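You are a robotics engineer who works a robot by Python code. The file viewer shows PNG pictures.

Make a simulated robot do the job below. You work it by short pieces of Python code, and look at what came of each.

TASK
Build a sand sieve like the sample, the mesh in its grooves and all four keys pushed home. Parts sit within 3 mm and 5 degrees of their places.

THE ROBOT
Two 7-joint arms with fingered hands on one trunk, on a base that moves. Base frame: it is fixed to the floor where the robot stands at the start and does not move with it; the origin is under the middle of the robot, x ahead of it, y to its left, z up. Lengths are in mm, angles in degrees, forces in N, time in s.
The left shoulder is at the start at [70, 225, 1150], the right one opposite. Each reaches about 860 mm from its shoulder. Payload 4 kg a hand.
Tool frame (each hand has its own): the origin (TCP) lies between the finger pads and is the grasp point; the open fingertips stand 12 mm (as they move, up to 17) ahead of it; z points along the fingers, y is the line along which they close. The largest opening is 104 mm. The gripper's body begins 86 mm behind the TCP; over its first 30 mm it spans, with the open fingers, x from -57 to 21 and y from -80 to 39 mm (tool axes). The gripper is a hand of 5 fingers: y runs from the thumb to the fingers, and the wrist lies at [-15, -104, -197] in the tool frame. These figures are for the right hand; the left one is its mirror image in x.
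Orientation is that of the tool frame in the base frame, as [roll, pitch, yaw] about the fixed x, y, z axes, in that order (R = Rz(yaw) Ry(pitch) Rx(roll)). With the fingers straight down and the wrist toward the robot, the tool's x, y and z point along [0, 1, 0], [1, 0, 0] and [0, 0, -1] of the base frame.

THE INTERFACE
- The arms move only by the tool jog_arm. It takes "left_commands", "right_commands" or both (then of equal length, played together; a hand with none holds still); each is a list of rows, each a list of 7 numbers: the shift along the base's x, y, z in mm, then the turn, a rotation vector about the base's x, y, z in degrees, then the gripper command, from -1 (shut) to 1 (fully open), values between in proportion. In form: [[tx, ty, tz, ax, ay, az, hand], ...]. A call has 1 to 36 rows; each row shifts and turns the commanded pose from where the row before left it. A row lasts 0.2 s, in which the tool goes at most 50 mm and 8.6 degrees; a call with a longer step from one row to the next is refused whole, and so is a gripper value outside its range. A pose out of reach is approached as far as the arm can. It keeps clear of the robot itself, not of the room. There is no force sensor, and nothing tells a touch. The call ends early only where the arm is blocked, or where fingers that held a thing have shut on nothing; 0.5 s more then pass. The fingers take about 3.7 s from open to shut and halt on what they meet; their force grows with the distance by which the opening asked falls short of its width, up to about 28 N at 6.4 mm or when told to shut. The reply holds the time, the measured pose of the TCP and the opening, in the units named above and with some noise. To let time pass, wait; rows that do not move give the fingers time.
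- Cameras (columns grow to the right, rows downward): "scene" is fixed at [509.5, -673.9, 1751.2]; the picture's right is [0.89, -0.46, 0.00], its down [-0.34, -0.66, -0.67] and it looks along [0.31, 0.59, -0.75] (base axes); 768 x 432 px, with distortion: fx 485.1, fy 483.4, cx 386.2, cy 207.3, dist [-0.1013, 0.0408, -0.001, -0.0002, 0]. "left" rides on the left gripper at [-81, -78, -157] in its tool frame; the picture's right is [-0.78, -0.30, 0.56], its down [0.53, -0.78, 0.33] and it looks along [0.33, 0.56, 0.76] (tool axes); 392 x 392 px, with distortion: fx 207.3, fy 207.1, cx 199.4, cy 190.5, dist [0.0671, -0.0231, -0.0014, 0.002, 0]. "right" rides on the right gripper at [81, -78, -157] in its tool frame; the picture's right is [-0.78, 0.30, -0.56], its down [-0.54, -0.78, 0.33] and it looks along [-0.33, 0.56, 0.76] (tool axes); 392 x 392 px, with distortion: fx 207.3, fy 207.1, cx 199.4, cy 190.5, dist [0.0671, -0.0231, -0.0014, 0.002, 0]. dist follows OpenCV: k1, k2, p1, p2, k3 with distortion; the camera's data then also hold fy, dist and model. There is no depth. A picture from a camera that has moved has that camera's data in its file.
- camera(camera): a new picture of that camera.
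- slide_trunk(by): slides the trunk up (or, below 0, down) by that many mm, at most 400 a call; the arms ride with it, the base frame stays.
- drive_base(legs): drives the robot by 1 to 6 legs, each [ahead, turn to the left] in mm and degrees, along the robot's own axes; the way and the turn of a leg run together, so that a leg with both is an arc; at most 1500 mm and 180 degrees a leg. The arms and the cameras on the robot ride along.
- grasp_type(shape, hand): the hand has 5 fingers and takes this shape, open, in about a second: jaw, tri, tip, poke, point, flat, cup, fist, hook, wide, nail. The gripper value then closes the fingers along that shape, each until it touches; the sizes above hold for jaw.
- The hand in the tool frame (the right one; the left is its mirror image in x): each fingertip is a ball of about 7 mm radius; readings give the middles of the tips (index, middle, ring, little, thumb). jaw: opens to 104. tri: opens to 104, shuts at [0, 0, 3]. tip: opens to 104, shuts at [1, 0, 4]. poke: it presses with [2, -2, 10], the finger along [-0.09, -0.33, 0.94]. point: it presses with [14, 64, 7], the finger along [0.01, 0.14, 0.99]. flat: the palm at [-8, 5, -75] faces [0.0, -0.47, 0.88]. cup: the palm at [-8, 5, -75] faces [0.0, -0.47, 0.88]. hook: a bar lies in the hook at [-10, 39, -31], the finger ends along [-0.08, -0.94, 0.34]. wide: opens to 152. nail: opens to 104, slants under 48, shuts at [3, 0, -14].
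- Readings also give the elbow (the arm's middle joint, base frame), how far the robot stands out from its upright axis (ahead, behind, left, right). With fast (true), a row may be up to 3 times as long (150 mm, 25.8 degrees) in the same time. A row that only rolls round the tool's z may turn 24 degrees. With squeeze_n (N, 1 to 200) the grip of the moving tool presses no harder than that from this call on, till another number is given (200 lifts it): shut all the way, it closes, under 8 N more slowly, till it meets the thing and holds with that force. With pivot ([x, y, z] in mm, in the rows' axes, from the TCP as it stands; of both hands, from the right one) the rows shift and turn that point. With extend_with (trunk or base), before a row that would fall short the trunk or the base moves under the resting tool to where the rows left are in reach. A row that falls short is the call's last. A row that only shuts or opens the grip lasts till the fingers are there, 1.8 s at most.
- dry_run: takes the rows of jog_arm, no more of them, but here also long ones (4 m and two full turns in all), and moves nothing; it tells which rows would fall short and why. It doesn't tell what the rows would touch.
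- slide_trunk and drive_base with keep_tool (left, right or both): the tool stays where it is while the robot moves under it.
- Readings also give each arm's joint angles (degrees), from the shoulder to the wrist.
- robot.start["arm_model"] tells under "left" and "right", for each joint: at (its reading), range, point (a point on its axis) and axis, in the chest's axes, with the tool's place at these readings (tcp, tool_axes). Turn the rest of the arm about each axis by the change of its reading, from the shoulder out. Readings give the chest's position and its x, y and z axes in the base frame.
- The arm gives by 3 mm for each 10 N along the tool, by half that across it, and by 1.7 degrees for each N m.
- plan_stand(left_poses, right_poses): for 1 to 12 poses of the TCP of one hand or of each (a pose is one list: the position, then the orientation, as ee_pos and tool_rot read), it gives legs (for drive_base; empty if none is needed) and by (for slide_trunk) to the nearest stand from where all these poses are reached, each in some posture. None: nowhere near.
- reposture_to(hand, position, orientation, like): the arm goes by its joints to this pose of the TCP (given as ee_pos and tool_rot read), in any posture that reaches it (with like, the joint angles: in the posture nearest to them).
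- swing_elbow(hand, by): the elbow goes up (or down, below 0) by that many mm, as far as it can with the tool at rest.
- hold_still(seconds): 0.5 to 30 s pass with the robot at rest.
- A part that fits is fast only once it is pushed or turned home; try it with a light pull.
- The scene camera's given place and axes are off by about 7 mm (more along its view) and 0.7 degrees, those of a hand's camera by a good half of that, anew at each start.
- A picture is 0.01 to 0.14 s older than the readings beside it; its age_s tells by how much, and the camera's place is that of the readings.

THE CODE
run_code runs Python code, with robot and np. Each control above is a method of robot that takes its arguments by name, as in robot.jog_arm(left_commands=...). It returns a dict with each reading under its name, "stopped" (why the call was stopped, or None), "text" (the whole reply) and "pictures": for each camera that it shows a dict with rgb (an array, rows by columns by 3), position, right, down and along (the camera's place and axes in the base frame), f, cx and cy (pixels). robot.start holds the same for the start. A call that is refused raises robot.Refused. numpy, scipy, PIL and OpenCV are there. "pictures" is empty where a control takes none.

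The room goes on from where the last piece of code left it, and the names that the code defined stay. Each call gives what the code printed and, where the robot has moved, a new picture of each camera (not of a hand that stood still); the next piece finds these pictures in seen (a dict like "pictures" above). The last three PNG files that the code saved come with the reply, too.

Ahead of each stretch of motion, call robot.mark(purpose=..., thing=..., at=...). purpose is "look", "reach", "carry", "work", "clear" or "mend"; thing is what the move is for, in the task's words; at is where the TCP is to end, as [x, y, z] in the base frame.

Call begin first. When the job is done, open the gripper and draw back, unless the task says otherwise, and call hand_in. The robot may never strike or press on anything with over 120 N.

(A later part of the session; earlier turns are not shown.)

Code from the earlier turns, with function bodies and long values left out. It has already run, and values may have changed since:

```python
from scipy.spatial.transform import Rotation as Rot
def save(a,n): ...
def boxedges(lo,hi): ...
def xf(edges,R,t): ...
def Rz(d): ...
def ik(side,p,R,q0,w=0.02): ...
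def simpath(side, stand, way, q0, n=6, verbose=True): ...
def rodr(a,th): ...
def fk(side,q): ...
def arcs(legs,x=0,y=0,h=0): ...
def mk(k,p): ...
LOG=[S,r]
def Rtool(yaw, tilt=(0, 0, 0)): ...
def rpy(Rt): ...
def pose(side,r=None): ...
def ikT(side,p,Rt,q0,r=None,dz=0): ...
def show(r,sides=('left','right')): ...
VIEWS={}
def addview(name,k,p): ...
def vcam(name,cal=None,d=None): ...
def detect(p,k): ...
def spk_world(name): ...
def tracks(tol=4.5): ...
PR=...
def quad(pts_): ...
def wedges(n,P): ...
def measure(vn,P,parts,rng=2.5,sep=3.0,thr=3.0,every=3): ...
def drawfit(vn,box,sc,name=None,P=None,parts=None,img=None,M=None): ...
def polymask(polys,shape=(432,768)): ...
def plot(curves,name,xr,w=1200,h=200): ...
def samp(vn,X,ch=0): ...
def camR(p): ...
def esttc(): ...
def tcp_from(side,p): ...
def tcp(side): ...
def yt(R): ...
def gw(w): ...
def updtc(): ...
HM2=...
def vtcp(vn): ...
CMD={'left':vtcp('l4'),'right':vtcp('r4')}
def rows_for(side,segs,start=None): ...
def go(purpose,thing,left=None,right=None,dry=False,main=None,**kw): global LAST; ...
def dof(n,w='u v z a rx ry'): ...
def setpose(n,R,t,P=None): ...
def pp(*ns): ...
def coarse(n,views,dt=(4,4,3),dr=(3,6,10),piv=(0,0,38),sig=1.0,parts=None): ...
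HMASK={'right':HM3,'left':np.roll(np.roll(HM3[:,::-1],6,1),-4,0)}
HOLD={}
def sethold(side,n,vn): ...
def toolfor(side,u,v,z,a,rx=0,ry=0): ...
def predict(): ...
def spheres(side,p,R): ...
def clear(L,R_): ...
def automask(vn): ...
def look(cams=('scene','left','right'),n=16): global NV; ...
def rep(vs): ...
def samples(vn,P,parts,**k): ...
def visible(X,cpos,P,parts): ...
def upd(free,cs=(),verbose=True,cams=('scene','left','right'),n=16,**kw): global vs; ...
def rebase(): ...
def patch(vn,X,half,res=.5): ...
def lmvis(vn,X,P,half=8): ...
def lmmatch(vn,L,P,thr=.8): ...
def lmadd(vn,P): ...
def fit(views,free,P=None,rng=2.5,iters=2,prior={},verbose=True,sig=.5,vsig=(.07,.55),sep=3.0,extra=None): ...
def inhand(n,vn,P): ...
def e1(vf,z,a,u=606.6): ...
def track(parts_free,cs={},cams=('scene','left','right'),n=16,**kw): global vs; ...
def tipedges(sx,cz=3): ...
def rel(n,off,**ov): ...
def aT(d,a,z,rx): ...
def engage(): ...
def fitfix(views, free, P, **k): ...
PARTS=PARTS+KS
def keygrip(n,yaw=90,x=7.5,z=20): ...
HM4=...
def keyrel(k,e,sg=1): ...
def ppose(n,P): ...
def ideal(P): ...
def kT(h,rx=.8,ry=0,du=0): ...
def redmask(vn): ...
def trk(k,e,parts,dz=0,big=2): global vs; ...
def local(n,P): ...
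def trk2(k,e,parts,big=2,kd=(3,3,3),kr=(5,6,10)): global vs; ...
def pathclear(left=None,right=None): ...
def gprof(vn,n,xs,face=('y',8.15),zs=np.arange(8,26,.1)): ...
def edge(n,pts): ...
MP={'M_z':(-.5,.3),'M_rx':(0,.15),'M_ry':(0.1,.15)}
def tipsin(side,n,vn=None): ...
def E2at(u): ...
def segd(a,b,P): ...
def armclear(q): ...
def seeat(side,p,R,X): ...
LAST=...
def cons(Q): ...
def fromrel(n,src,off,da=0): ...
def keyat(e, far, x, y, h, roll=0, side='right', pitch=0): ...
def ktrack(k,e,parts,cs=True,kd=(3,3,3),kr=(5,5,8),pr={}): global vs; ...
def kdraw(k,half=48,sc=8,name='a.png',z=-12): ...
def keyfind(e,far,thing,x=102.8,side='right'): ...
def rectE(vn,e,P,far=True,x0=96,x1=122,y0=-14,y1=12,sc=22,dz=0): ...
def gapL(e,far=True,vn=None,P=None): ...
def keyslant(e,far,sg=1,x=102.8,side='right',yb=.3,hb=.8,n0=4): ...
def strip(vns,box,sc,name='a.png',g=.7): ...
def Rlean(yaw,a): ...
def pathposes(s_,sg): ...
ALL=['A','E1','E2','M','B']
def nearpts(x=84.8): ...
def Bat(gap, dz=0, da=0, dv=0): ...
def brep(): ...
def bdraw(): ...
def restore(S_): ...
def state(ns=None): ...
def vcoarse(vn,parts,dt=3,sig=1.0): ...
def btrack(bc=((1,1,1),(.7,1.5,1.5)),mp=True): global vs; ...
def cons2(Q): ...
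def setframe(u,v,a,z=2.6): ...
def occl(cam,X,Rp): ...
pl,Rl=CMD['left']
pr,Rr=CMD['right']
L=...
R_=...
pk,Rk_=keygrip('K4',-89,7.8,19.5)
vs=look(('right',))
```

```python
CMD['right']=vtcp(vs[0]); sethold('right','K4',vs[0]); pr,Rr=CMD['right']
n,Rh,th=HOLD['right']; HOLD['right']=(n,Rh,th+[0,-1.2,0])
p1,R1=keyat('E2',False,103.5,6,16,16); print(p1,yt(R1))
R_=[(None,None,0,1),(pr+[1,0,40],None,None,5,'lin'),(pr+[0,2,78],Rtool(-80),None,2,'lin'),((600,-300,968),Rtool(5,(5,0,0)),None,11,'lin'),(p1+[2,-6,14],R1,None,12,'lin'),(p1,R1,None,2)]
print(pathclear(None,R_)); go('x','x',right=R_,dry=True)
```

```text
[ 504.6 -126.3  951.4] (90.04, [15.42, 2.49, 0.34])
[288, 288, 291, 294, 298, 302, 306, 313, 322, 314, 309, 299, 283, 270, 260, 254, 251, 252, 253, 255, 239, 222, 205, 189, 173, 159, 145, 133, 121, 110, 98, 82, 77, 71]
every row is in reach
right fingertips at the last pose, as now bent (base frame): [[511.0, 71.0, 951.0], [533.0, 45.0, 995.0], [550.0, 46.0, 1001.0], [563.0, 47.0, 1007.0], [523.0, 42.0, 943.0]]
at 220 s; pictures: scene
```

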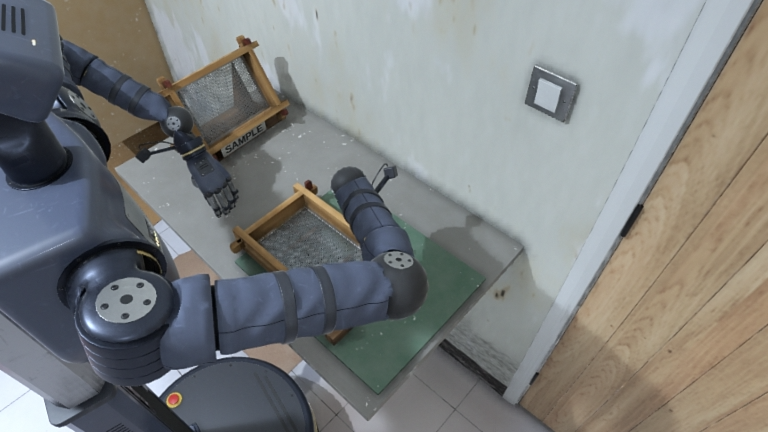

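```python
r=go('carry','third key',right=R_,squeeze_n=10)
def keyrel(k,e):
    Rk,tk=ppose(k,PR); Re,te=ppose(e,PR); Re=Re@Rz(0 if Re[0,0]>0 else 180); l=(np.array([[0,0,-PR['kL']],[0,0,0],[0,0,29]])@Rk.T+tk-te)@Re; l[:,0]=np.abs(l[:,0]); l[:,2]-=PR['tz1']; d=l[2]-l[0]
    print(k,'in',e,'tip',l[0].round(1),'neck',l[1].round(1),'top',l[2].round(1),'yaw %.1f roll %.1f pitch %.1f'%((PR[k+'_a']-PR[e+'_a']+90)%180-90,-np.degrees(np.arctan2(d[1],d[2])),np.degrees(np.arctan2(d[0],d[2]))))
def ktrack(k,e,kd=(3,3,3),kr=(5,5,8),mp=True,pr={},vc=True):
    global vs
    dl=VIEWS[LV]['d'].copy(); vs=look(); VIEWS[vs[1]]['d']=dl
    for v in vs[1:]: redmask(v)
    if vc: vcoarse(vs[2],['A','E1','E2','B','M','mat'],dt=3.5)
    p0=CMD['right']; CMD['right']=vtcp(vs[2]); predict(); CMD['right']=p0
    if kd: coarse(k,vs[1:],dt=kd,dr=kr,piv=(8,0,19))
    fit({v:PARTS for v in vs},sum([dof(n) for n in ALL+[k]],[]),iters=3,prior={**(MP if mp else {}),**pr},extra=cons2,vsig=(.1,1.5)); rep(vs); rebase(); keyrel(k,e); print(tipsin('right',k)[[0,4]].tolist())
LV='l73'
ktrack('K4','E2',kd=(2,2,1.5)); kdraw('K4',half=40,sc=10)
```

```text
t 227.5 stopped None | []
right [ 503.6 -127.9  952.4] err [-1.1 -1.6  1. ] (90.0, [15.5, 2.38, 0.32]) w 5.7 q [97, 10, -126, 120, 22, -6, 63] elb [ 545. -536. 1290.]
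['s75', 'l75', 'r75']
vcoarse r75 [0.1 0.5 1.3] 1709 1687
coarse K4 [-0.3  0.5  0.6 -1.2  0.1  0.8] 559 546
A: u 711.13(0.68) v -243.16(0.46) z 2.76(0.35) a 0.61(0.23) rx -0.01(0.15) ry 0.20(0.67)
E1: u 618.95(0.93) v -372.05(0.49) z 2.71(0.35) a 0.77(0.18) rx 0.46(0.55) ry -0.08(0.16)
E2: u 615.82(0.33) v -116.31(0.52) z 2.72(0.31) a -179.33(0.14) rx -0.03(0.48) ry -0.05(0.16)
M: u 616.66(0.62) v -244.24(0.67) z -0.59(0.23) a 0.86(0.48) rx -0.00(0.11) ry 0.02(0.12)
B: u 524.55(0.29) v -245.59(0.33) z 11.60(0.26) a -179.33(0.07) rx 0.02(0.12) ry -0.12(0.32)
K4: u 511.13(0.28) v -123.78(0.78) z 103.03(0.44) a -178.32(1.79) rx 12.76(1.25) ry -1.96(0.77)
s75 n277 e0.10 lm0 | l75 n252 e0.10 lm7 | r75 n410 e0.18 lm0
l75 [535.84, 19.21, 869.29] vs cmd [-0.18, -0.09, -0.02] [-0.01, -0.04, -0.03]
r75 [502.34, -129.16, 953.14] vs cmd [-2.29, -2.87, 1.7] [0.08, -0.1, -0.05]
K4 in E2 tip [103.4   1.3  16.7] neck [104.7  -6.3  50.6] top [105.7 -12.7  78.8] yaw 1.0 roll 12.8 pitch 2.1
[[8.8, -8.0, 18.9], [9.3, 8.3, 21.5]]
at 228 s; pictures: scene, right, a.png
```

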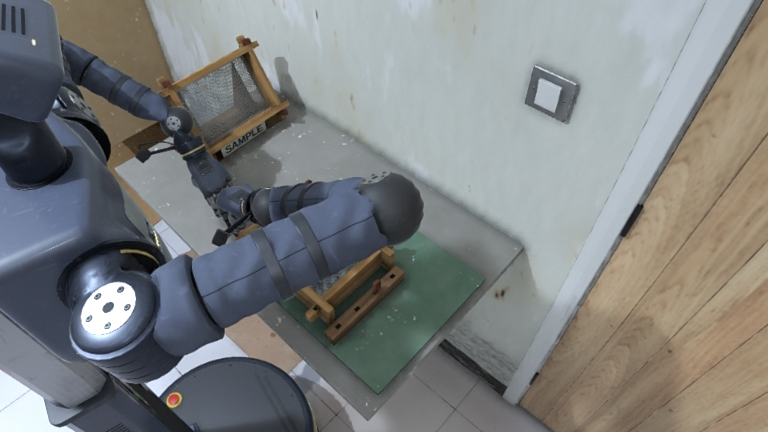

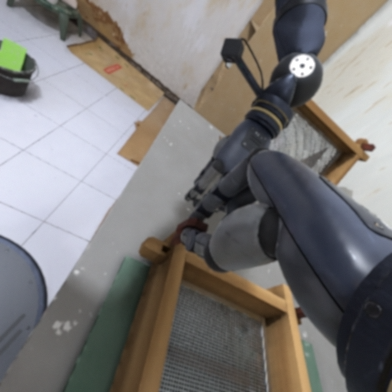

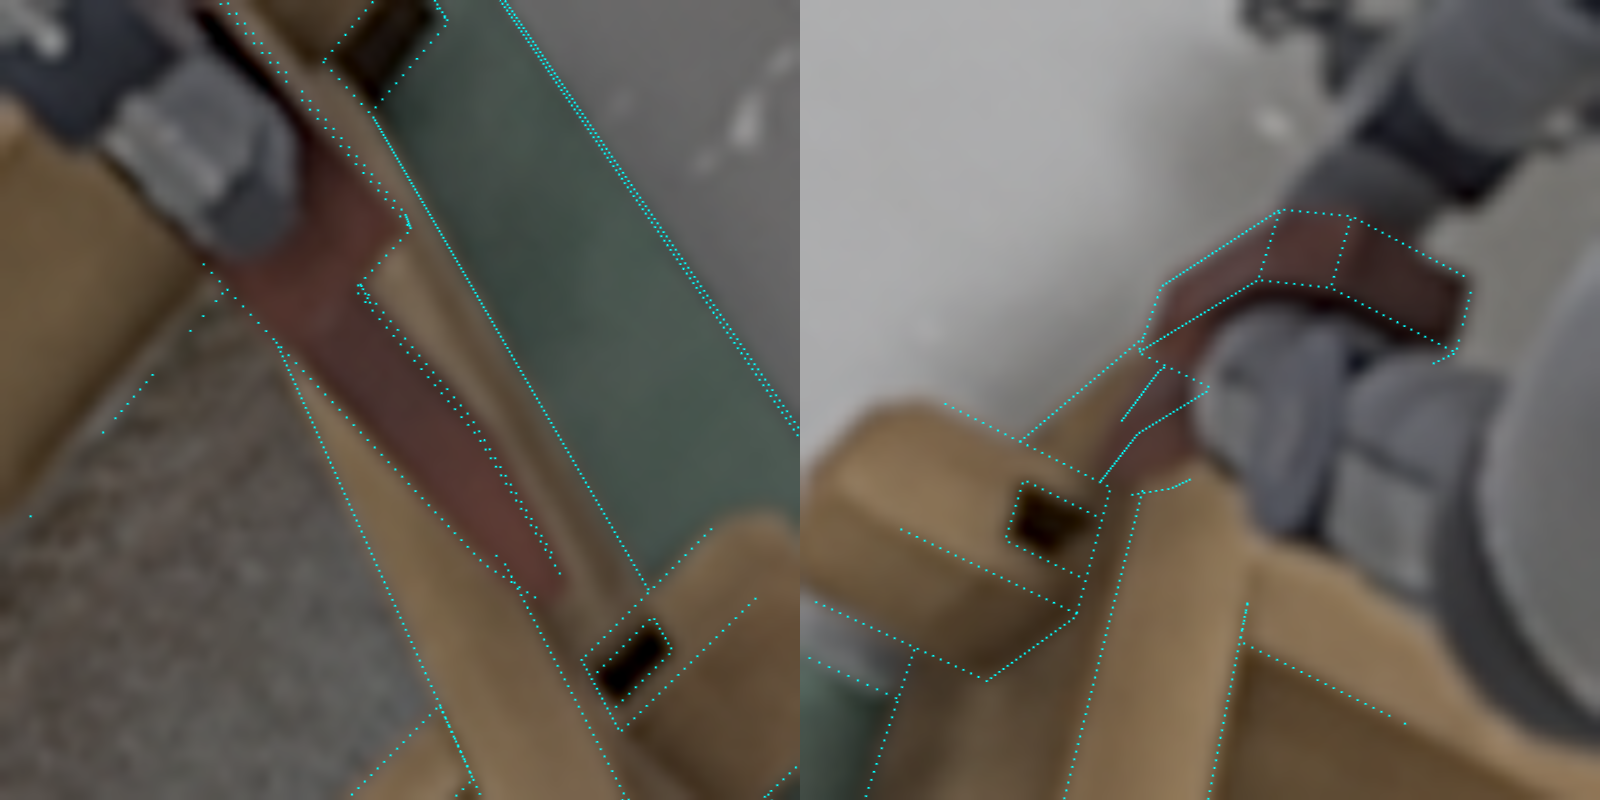

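```python
def keyset(e,far,sg,x=103.0,ang=16.5,yb=0,hb=.8):
    W=[(-3.6,3.3,4),(-2.6,1.3,2),(2.2,-1.1,4,'lin'),(2.2,-2.6,2)]
    return [keyat(e,far,x,sg*w[0]+yb,w[1]+hb,-sg*ang)+(None,)+tuple(w[2:]) for w in W]
H75=HOLD['right']
r=go('work','third key',right=keyset('E2',False,-1))
ktrack('K4','E2',kd=(1.5,1.5,1.5),kr=(6,4,4),mp=False); kdraw('K4',half=40,sc=10)
```

```text
t 230.4 stopped None | []
right [ 507.7 -134.   930.7] err [ 2.8  2.2 -3.3] (88.46, [19.18, 4.35, 0.82]) w 5.7 q [91, 14, -126, 117, 19, -2, 60] elb [ 539. -555. 1254.]
!! deviation
['s76', 'l76', 'r76']
vcoarse r76 [ 0.5 -1.   0.2] 1351 1306
coarse K4 [-0.7  0.7  0.7  4.9  0.3  3.7] 479 440
A: u 711.17(0.73) v -243.40(0.56) z 2.79(0.45) a 0.73(0.20) rx -0.02(0.18) ry -0.01(0.70)
E1: u 618.86(0.49) v -372.44(0.58) z 2.68(0.47) a 0.66(0.22) rx 0.05(0.64) ry -0.15(0.17)
E2: u 616.20(0.56) v -116.37(0.56) z 2.54(0.36) a -179.38(0.18) rx 0.16(0.50) ry -0.14(0.19)
M: u 616.75(0.65) v -244.50(0.68) z -0.76(0.36) a 1.40(0.48) rx -0.03(0.16) ry -0.13(0.20)
B: u 524.65(0.32) v -245.58(0.38) z 11.37(0.34) a -179.35(0.10) rx -0.01(0.14) ry -0.27(0.36)
K4: u 513.96(0.32) v -125.15(0.72) z 83.98(0.76) a -173.18(1.54) rx 21.95(1.29) ry 0.83(1.14)
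s76 n178 e0.10 lm0 | l76 n230 e0.10 lm7 | r76 n316 e0.11 lm0
l76 [535.68, 19.06, 869.34] vs cmd [-0.16, -0.14, 0.05] [0.02, -0.01, -0.0]
r76 [506.58, -135.52, 932.44] vs cmd [1.64, 0.71, -1.56] [-0.13, 0.01, -0.11]
K4 in E2 tip [102.6   5.4  -0.3] neck [102.1  -7.5  31.9] top [101.8 -18.2  58.8] yaw 6.2 roll 21.8 pitch -0.8
[[7.8, -6.6, 17.9], [10.0, 9.2, 22.0]]
at 230 s; pictures: scene, right, a.png
```

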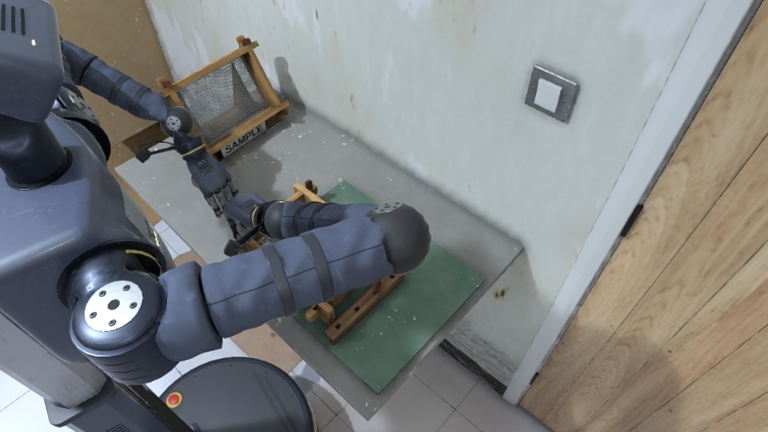

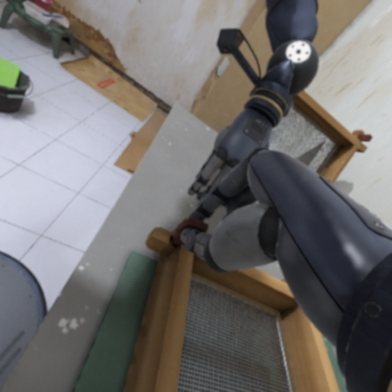

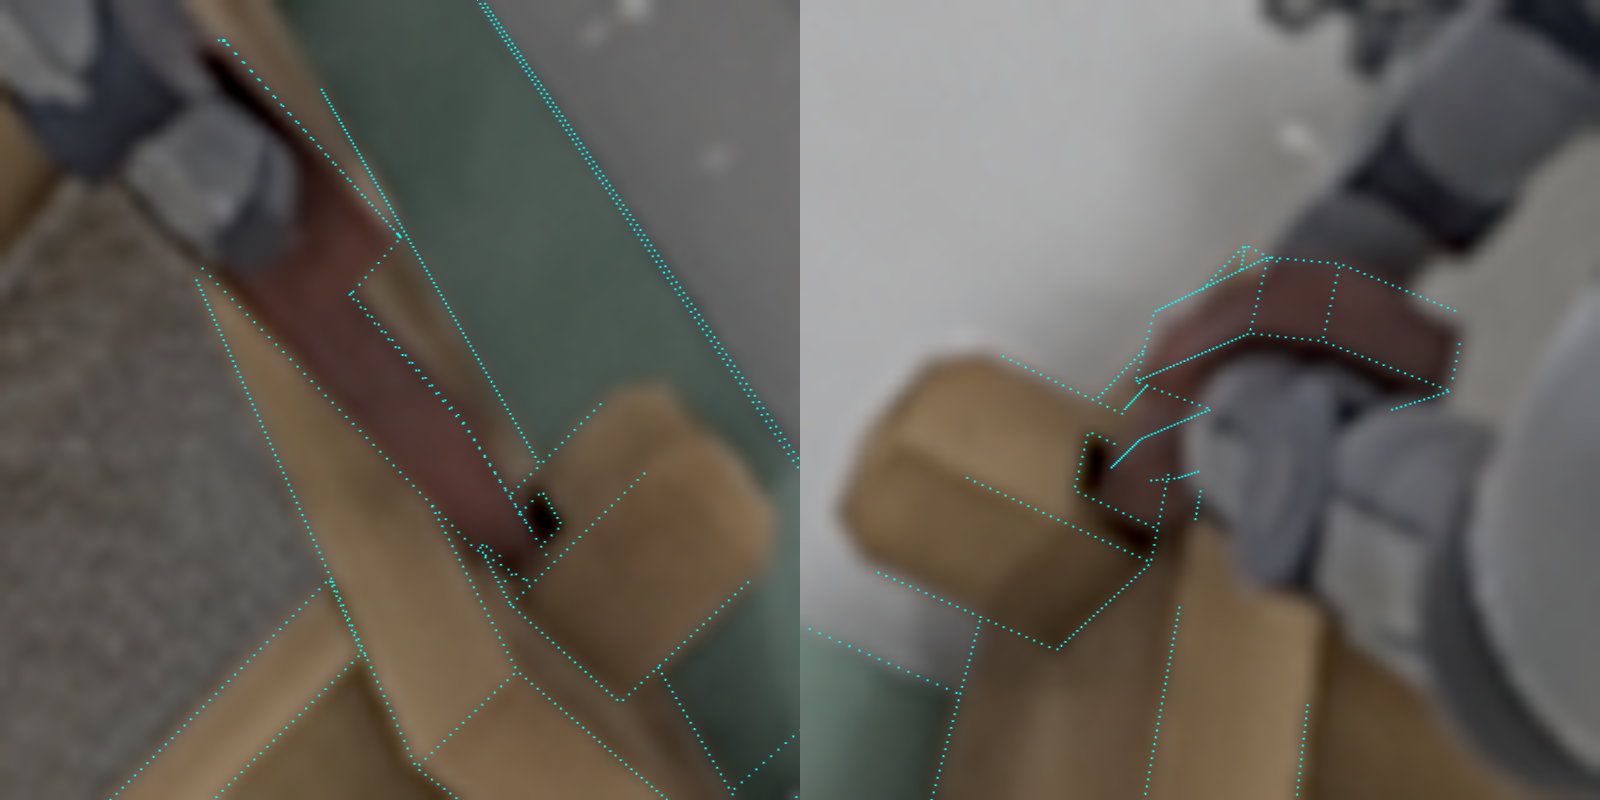

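```python
def setkey(k,e,far,x,y,h,roll,pitch=0,yaw=0):
    Re,te=ppose(e,PR); s=1 if (Re[0,0]>0)==far else -1; Ro=Re@Rz(0 if s>0 else 180); sy=1 if far else -1
    tip=te+Ro@[x,sy*y,PR['tz1']+h]; Rk=Ro@Rot.from_rotvec(np.radians([sy*roll,pitch,0])).as_matrix()@Rz(yaw); setpose(k,Rk,tip+Rk@[0,0,PR['kL']])
HOLD['right']=H75; predict(); keyrel('K4','E2'); print(LOG[-2]['right_fingertips'],LAST['right_fingertips'])
setkey('K4','E2',False,102,-.5,-2.2,17.5); print(tipsin('right','K4')[[0,4]])
fit({v:PARTS for v in vs[1:]},dof('K4'),iters=3,vsig=(.1,1.5)); keyrel('K4','E2'); print(tipsin('right','K4')[[0,4]]); kdraw('K4',half=40,sc=10)
strip(['r75','r76'],(150,205,220,270),11,'b.png',g=.6)
```

```text
K4 in E2 tip [101.6  -1.5  -3.1] neck [101.6 -11.2  30.3] top [101.5 -19.3  58.1] yaw -0.1 roll 16.2 pitch -0.1
[[0.7, 7.8, 4.7], [-8.1, -2.3, -57.2], [-24.3, -4.0, -65.7], [-36.4, -4.9, -70.5], [0.9, -8.4, 1.4]] [[0.7, 7.8, 4.7], [-8.1, -2.3, -57.2], [-24.3, -4.0, -65.7], [-36.4, -4.9, -70.5], [0.9, -8.4, 1.4]]
[[ 8.3 -8.  18.2]
 [ 8.9  8.3 21.1]]
K4: u 514.53(0.28) v -129.54(0.66) z 82.97(0.77) a -179.36(1.78) rx 15.91(1.23) ry -0.78(1.06)
l76 n228 e0.10 lm7 | r76 n303 e0.10 lm0
K4 in E2 tip [101.1  -2.4  -2.5] neck [101.6 -11.9  30.9] top [102.  -19.7  58.8] yaw 0.0 roll 15.7 pitch 0.8
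[[ 8.5 -8.4 18.4]
 [ 9.   8.  20.8]]
at 230 s; pictures: a.png, b.png
```

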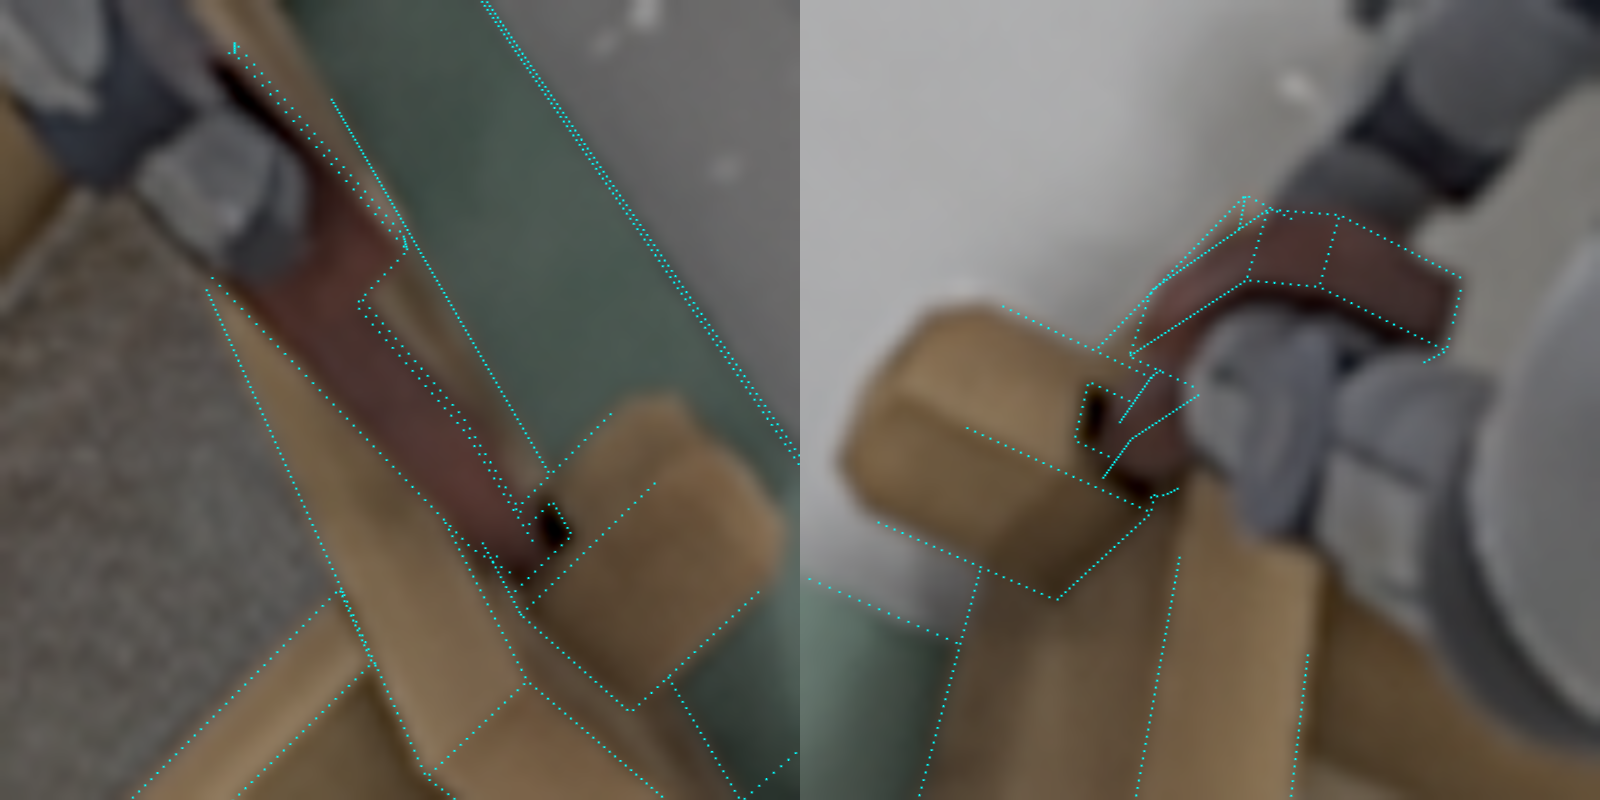

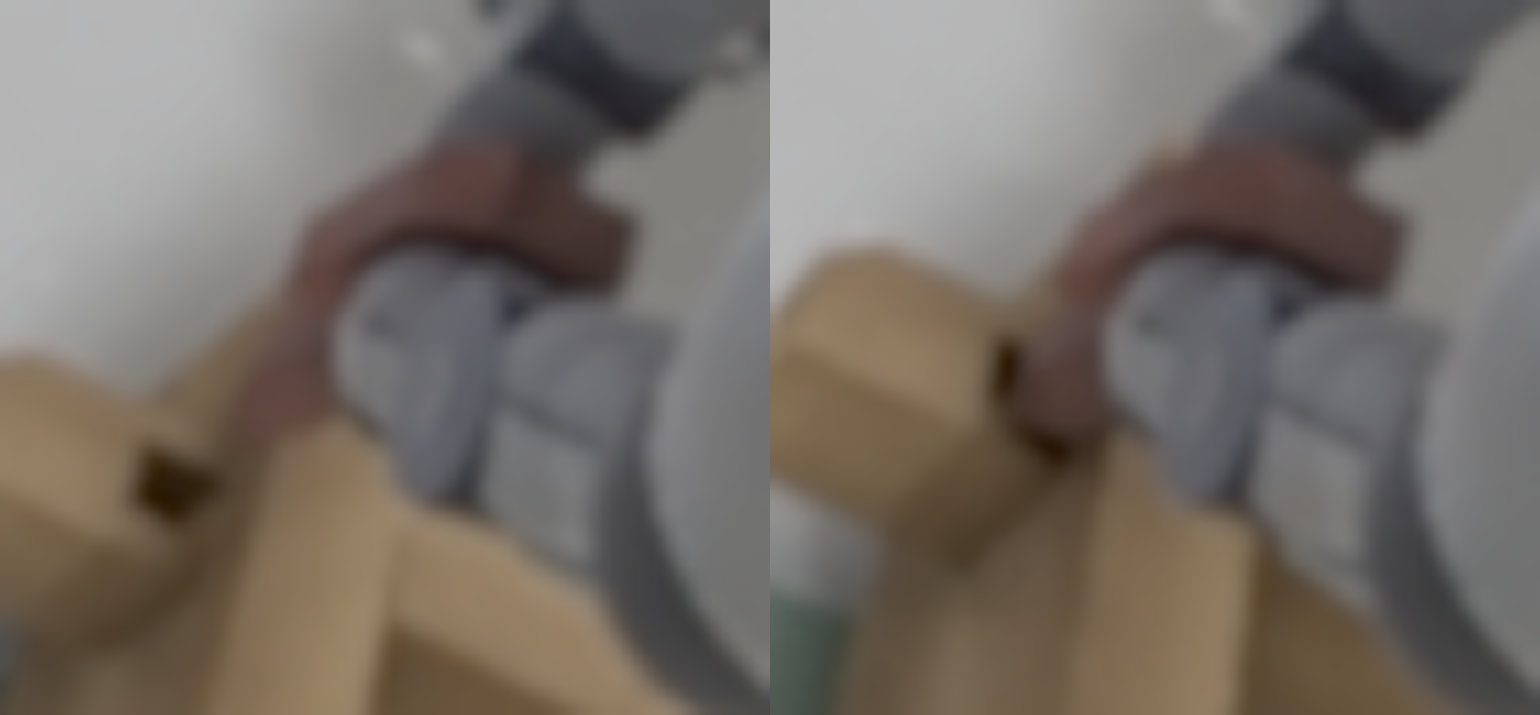

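```python
setkey('K4','E2',False,101.5,-1.3,-2.7,16.5,.3); rebase()
R_=[keyat('E2',False,101.8,-1.2,-3.8,9)+(None,3),keyat('E2',False,101.8,-1.0,-6,3)+(None,2),keyat('E2',False,101.8,-.8,-12,0)+(None,2)]
r=go('work','third key',right=R_)
ktrack('K4','E2',kd=None,mp=False); kdraw('K4',half=40,sc=10)
```

```text
t 232.3 stopped None | []
right [ 507.2 -117.7  924.4] err [ 0.8  0.9 -1.2] (88.55, [2.74, 4.4, 0.1]) w 5.4 q [107, -6, -133, 114, 32, -5, 70] elb [ 556. -444. 1340.]
['s77', 'l77', 'r77']
vcoarse r77 [-0.1  0.6  1.4] 1313 1300
A: u 710.87(0.77) v -243.06(0.48) z 2.96(0.54) a 0.68(0.27) rx -0.00(0.18) ry 0.28(0.61)
E1: u 618.90(0.86) v -372.00(0.50) z 2.74(0.45) a 0.79(0.15) rx 0.57(0.51) ry -0.16(0.18)
E2: u 616.03(0.77) v -116.50(0.54) z 2.71(0.47) a -179.24(0.14) rx -0.09(0.50) ry -0.19(0.22)
M: u 616.54(0.56) v -244.27(0.56) z -0.61(0.39) a 0.97(0.39) rx -0.01(0.17) ry -0.16(0.21)
B: u 524.60(0.30) v -245.69(0.37) z 11.45(0.31) a -179.30(0.09) rx -0.02(0.14) ry -0.57(0.34)
K4: u 514.23(0.36) v -118.40(0.92) z 74.45(0.56) a -176.90(2.38) rx -0.30(1.45) ry 0.18(1.09)
s77 n517 e0.10 lm0 | l77 n203 e0.12 lm7 | r77 n288 e0.12 lm1
l77 [535.85, 19.07, 869.08] vs cmd [0.16, 0.0, -0.28] [-0.03, -0.0, 0.0]
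r77 [505.97, -118.9, 925.76] vs cmd [-0.43, -0.29, 0.19] [0.1, -0.07, 0.06]
K4 in E2 tip [101.8  -0.8 -12.5] neck [101.6  -0.7  22.2] top [101.4  -0.6  51.2] yaw 2.3 roll -0.2 pitch -0.4
[[8.8, -7.9, 19.2], [9.2, 9.3, 21.8]]
at 232 s; pictures: scene, right, a.png
```

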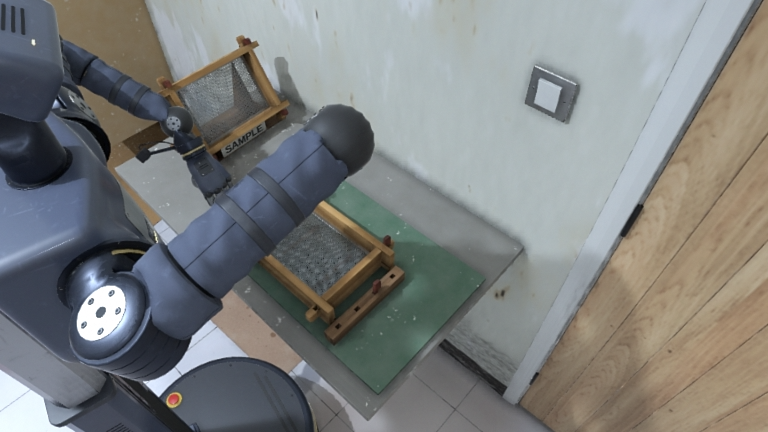

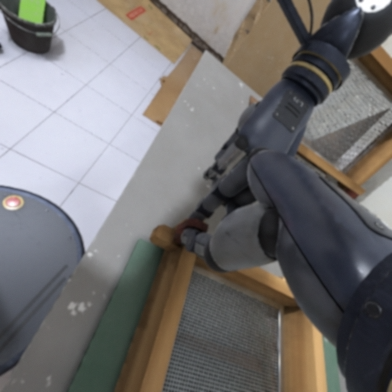

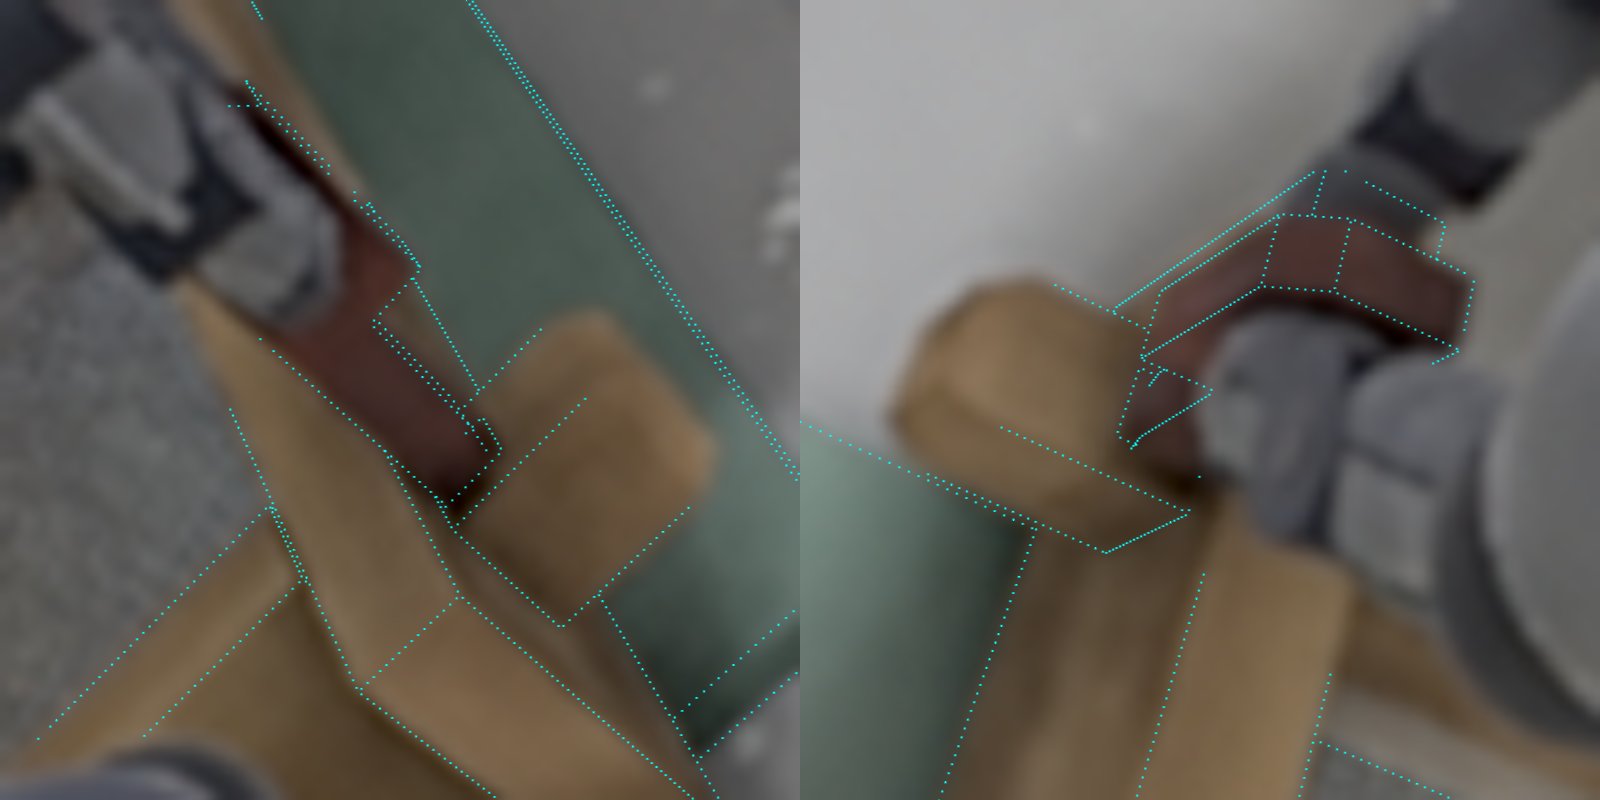

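```python
r=go('work','third key',right=[keyat('E2',False,101.6,-.6,-33,0)+(None,5),keyat('E2',False,101.6,-.6,-41,0)+(None,3,'lin'),(None,None,None,1)])
ktrack('K4','E2',kd=(1,1,2),kr=(2,2,2),mp=False); kdraw('K4',half=40,sc=10,z=-5)
```

```text
t 234.3 stopped None | []
right [ 506.6 -115.3  898.5] err [0.7 3.3 1.3] (86.18, [3.52, 4.08, 0.12]) w 5.4 q [96, -2, -129, 112, 47, -13, 48] elb [ 563. -471. 1285.]
['s78', 'l78', 'r78']
vcoarse r78 [-0.2  1.8  3.3] 886 812
coarse K4 [-0.7  0.1  1.2  0.4  2.  -1.7] 221 196
A: u 710.81(1.04) v -242.91(0.65) z 4.44(0.69) a 0.93(0.33) rx -1.58(0.22) ry 0.01(0.71)
E1: u 618.84(0.96) v -372.01(0.52) z 7.87(0.58) a 0.91(0.18) rx -1.09(0.49) ry -0.12(0.23)
E2: u 615.69(0.40) v -116.47(0.65) z 0.60(0.55) a -179.03(0.18) rx -1.48(0.58) ry -0.28(0.25)
M: u 618.03(0.79) v -244.69(0.59) z 0.93(0.46) a 0.50(0.50) rx -1.63(0.19) ry -0.21(0.24)
B: u 524.50(0.29) v -246.03(0.39) z 12.92(0.34) a -179.32(0.08) rx -1.67(0.15) ry -0.43(0.33)
K4: u 516.05(2.26) v -113.49(2.51) z 45.84(3.70) a 181.57(1.99) rx 1.41(2.79) ry 0.89(3.43)
s78 n413 e0.11 lm0 | l78 n151 e0.12 lm8 | r78 n219 e0.18 lm2
l78 [535.37, 18.73, 869.07] vs cmd [-0.48, -0.34, -0.01] [0.08, -0.02, -0.0]
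r78 [506.7, -116.53, 898.45] vs cmd [0.83, 2.1, 1.28] [0.31, 0.19, -0.01]
K4 in E2 tip [100.1   5.2 -38.7] neck [99.4  3.5 -4.1] top [98.8  2.  24.9] yaw 0.6 roll 2.9 pitch -1.1
[[10.0, -5.8, 20.3], [10.7, 11.3, 23.2]]
at 234 s; pictures: scene, right, a.png
```

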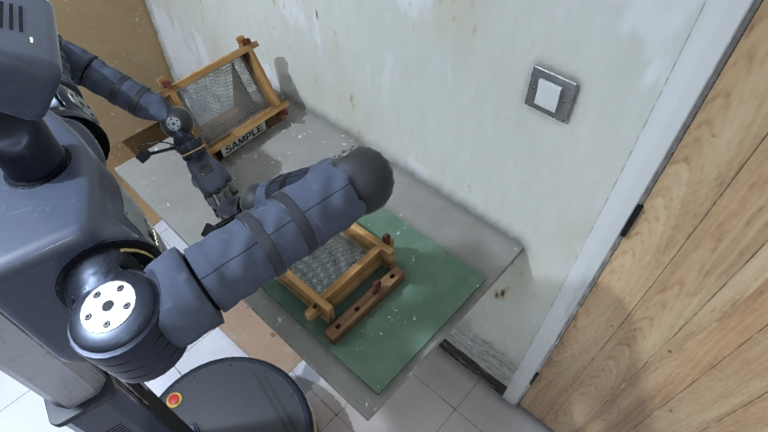

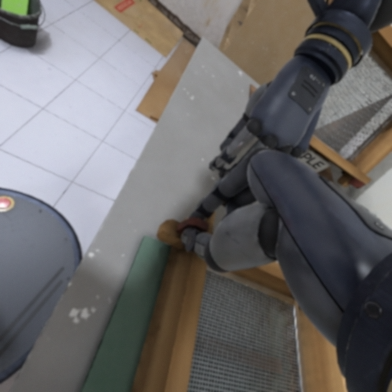

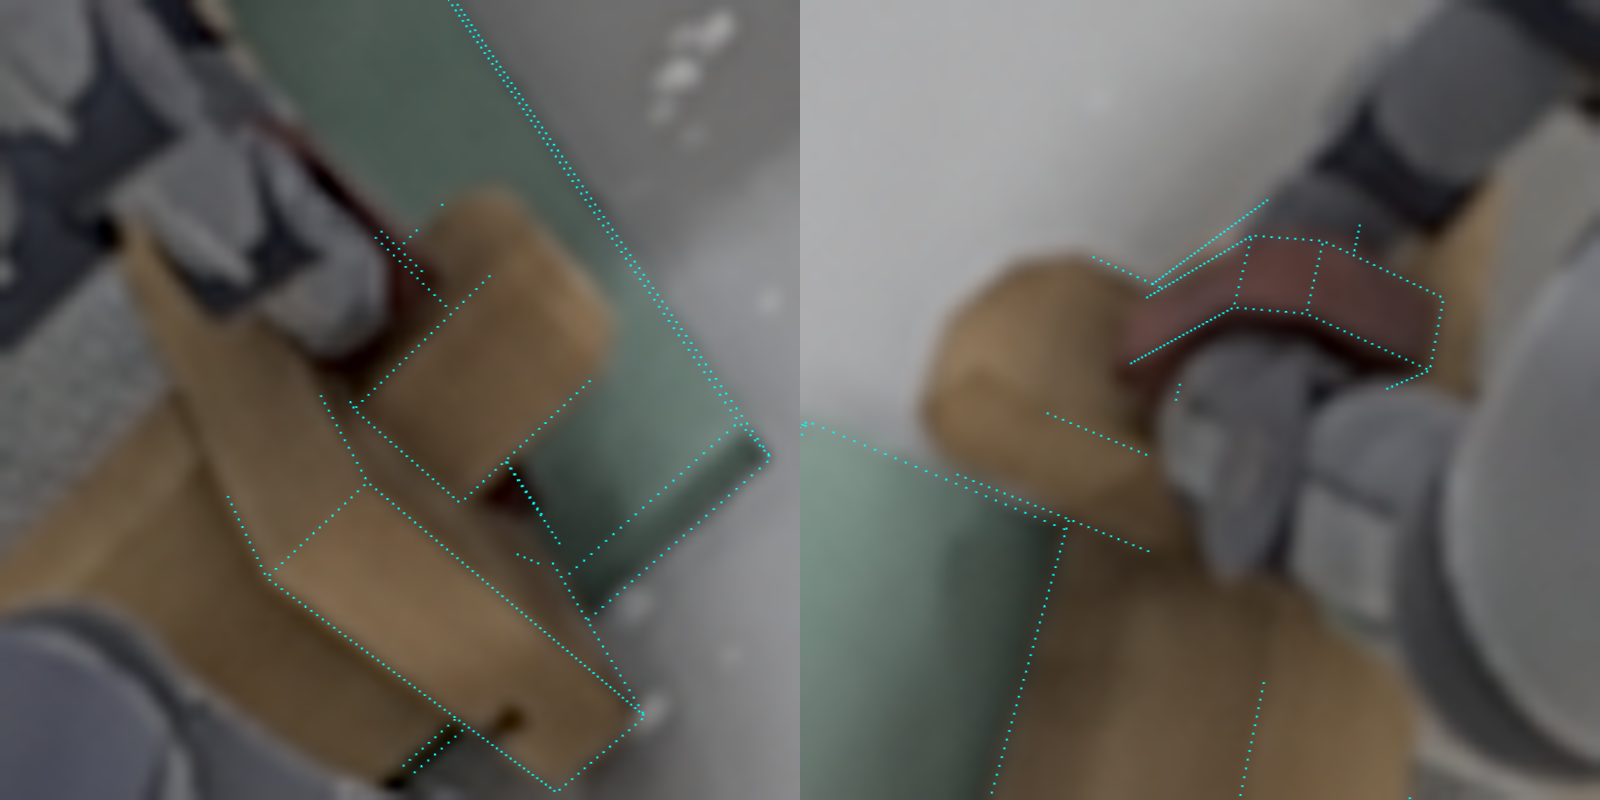

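```python
pr,Rr=CMD['right']
r=go('clear','third key',right=[(pr+[0,-1,3.8],None,None,2),(None,None,18,1),(pr+[-1,-2,42],None,None,3)]); del HOLD['right']
setframe(617.6,-244.4,.72); fromrel('K4','E2',(101.5,0,PR['tz1']),0)
HMASK['right']=(HM4|HM2).astype(np.uint8)
dl=VIEWS[LV]['d'].copy(); vs=look(); VIEWS[vs[1]]['d']=dl
for v in vs[1:]: redmask(v)
vcoarse(vs[2],['A','E1','E2','B','M','mat'],dt=3.5)
fit({v:PARTS for v in vs},sum([dof(n) for n in ALL+['K4']],[]),iters=3,prior=MP,extra=cons2,vsig=(.1,1.5)); rep(vs); rebase(); engage(); keyrel('K4','E2'); kdraw('K4',half=40,sc=10,z=0)
pk,Rk_=keygrip('K3',-87,7.8,19.5); pr,Rr=CMD['right']
R_=[((570,-275,945),Rtool(0),None,11,'lin'),(pk+[0,0,48],Rk_,None,11,'lin')]
print(pathclear(None,R_)); go('x','x',right=R_+[(pk,None,None,3),(pk+[0,0,78],None,None,4)],dry=True)
```

```text
t 236.8 stopped None | []
right [ 506.5 -119.1  939.3] err [ 0.8 -0.5 -1.1] (86.14, [3.33, 3.9, 0.11]) w 19.2 q [104, -2, -128, 116, 52, -12, 49] elb [ 553. -468. 1328.]
['s79', 'l79', 'r79']
vcoarse r79 [0.3 1.1 2.4] 1154 1142
A: u 711.01(0.77) v -242.90(0.52) z 2.76(0.41) a 0.72(0.27) rx -0.00(0.17) ry 0.25(0.61)
E1: u 619.32(1.07) v -372.07(0.53) z 2.68(0.38) a 0.86(0.16) rx 0.42(0.52) ry -0.09(0.17)
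E2: u 616.01(1.27) v -116.48(0.56) z 2.66(0.38) a -179.09(0.14) rx -0.18(0.50) ry -0.11(0.19)
M: u 616.79(0.52) v -244.73(0.67) z -0.61(0.24) a 0.94(0.40) rx -0.01(0.12) ry 0.00(0.13)
B: u 524.60(0.29) v -245.88(0.38) z 11.51(0.28) a -179.34(0.08) rx -0.00(0.13) ry -0.74(0.34)
K4: u 513.83(0.83) v -118.06(1.49) z 52.60(0.55) a -178.57(2.54) rx -0.61(2.80) ry 0.37(2.17)
s79 n461 e0.10 lm0 | l79 n220 e0.10 lm8 | r79 n264 e0.11 lm0
l79 [535.66, 18.79, 869.45] vs cmd [0.29, 0.06, 0.38] [0.02, 0.07, 0.03]
r79 [505.33, -119.46, 939.12] vs cmd [-0.38, -0.93, -1.34] [-0.15, -0.2, -0.09]
A depth [4.2 3.3] z [17.1 17.1] along -0.3
B depth [5.  6.2] z [17.4 17.4] along 0.4
E1 depth [5.8 5.5] z [17.4 17.1] along -0.4
E2 depth [4.8 4.9] z [17.4 17. ] along 1.3
A E1 shoulder gap 0.7 lat 0.1 z -0.1
A E2 shoulder gap 0.8 lat 0.0 z -0.1
B E1 shoulder gap 0.9 lat -0.1 z -0.1
B E2 shoulder gap 0.5 lat 0.1 z -0.1
K4 in E2 tip [102.4  -0.4 -34.4] neck [102.1  -0.1   0.3] top [101.9   0.1  29.3] yaw 0.5 roll -0.4 pitch -0.5
[54, 68, 80, 94, 108, 123, 137, 153, 170, 188, 206, 203, 202, 204, 207, 212, 221, 233, 249, 268, 281, 288, 298]
every row is in reach
right fingertips at the last pose, as now bent (base frame): [[752.0, -195.0, 959.0], [736.0, -180.0, 1010.0], [720.0, -183.0, 1018.0], [708.0, -187.0, 1025.0], [739.0, -165.0, 962.0]]
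at 237 s; pictures: scene, right, a.png
```

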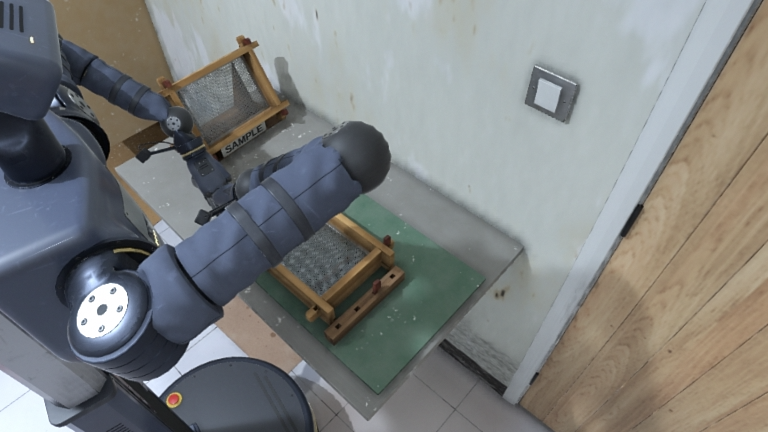

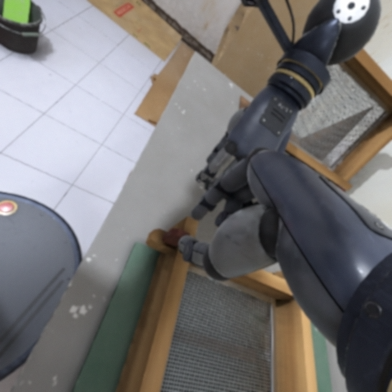

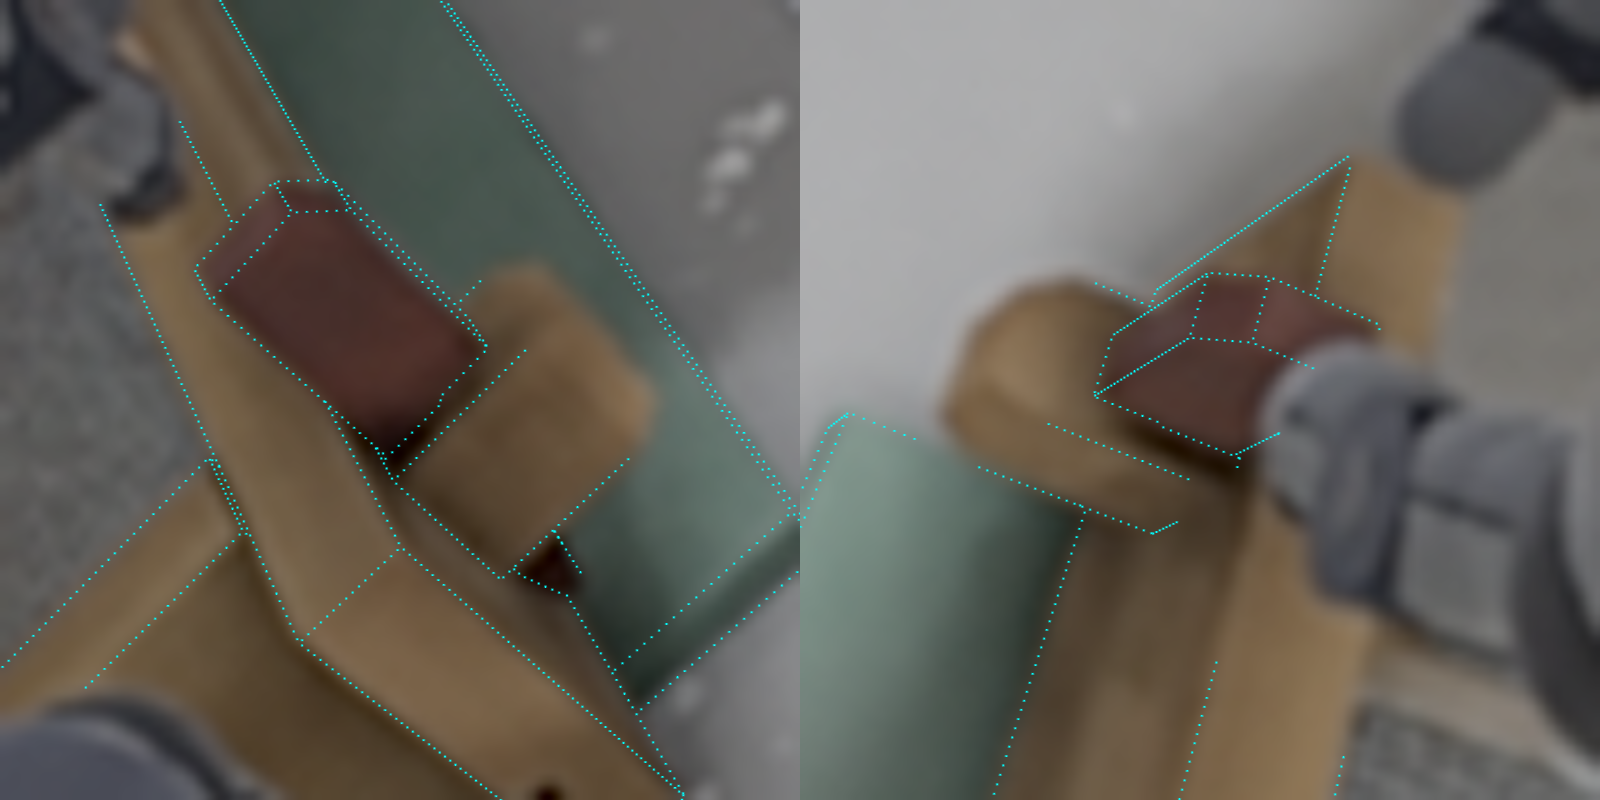

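```python
r=go('reach','fourth key',right=R_)
dl=VIEWS[LV]['d'].copy(); vs=look(); VIEWS[vs[1]]['d']=dl
for v in vs[1:]: redmask(v)
vcoarse(vs[2],['A','E1','R','K3','K1','M','mat'],dt=3.5)
fit({v:PARTS for v in vs},sum([dof(n) for n in ALL+['K3','K1']],[]),iters=3,extra=cons2,prior={**MP,'K3_z':(36.5,.5),'K3_rx':(-.5,1)},vsig=(.1,1.5)); rep(vs); rebase(); engage(); keyrel('K1','E1')
drawfit(vs[2],(0,170,290,392),5,'b.png');
```

```text
t 241.6 stopped None | []
right [ 637.  -428.4  932.1] err [ 1.  -0.4 -2.7] (-87.28, [0.19, -0.14, -0.0]) w 19.2 q [86, 23, -109, 107, 68, -107, 161] elb [ 515. -601. 1232.]
['s80', 'l80', 'r80']
vcoarse r80 [-0.3 -0.3  1.2] 2808 2703
A: u 711.32(0.90) v -242.79(0.27) z 2.65(0.34) a 0.69(0.23) rx 0.03(0.15) ry 0.15(0.74)
E1: u 619.25(0.97) v -371.79(0.44) z 2.69(0.33) a 0.77(0.10) rx 0.67(0.44) ry 0.00(0.15)
E2: u 616.01(1.38) v -116.22(0.50) z 2.83(0.28) a -179.18(0.16) rx -0.14(0.54) ry -0.00(0.18)
M: u 617.29(0.43) v -243.89(0.25) z -0.53(0.21) a 0.48(0.23) rx 0.01(0.10) ry 0.06(0.12)
B: u 524.33(0.40) v -245.51(0.27) z 11.78(0.24) a -179.29(0.08) rx 0.02(0.10) ry -0.44(0.42)
K3: u 626.44(0.88) v -427.45(0.74) z 36.54(0.49) a 0.47(2.60) rx -0.38(0.88) ry 5.12(1.59)
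K1: u 720.14(0.75) v -370.86(0.81) z 54.46(4.01) a 0.66(2.43) rx 1.75(0.94) ry 1.19(1.16)
s80 n108 e0.10 lm0 | l80 n318 e0.10 lm7 | r80 n518 e0.15 lm9
l80 [536.04, 18.8, 869.22] vs cmd [0.38, 0.0, -0.24] [-0.01, 0.0, -0.02]
r80 [636.72, -429.74, 932.94] vs cmd [0.72, -1.71, -1.85] [0.14, -0.12, -0.2]
A depth [3.5 4.4] z [17.2 17.2] along -0.3
B depth [5.4 4.4] z [17.3 17.3] along -0.8
E1 depth [4.6 5.5] z [17.3 17.1] along -0.9
E2 depth [5.9 4.9] z [17.2 17.1] along -0.2
A E1 shoulder gap 0.9 lat 0.2 z -0.0
A E2 shoulder gap 1.0 lat 0.0 z -0.0
B E1 shoulder gap 0.8 lat -0.0 z -0.2
B E2 shoulder gap 0.7 lat 0.1 z -0.1
K1 in E1 tip [100.2   0.8 -32.8] neck [100.9   0.2   1.9] top [101.5  -0.4  30.9] yaw -0.1 roll 1.1 pitch 1.2
at 242 s; pictures: scene, right, b.png
```

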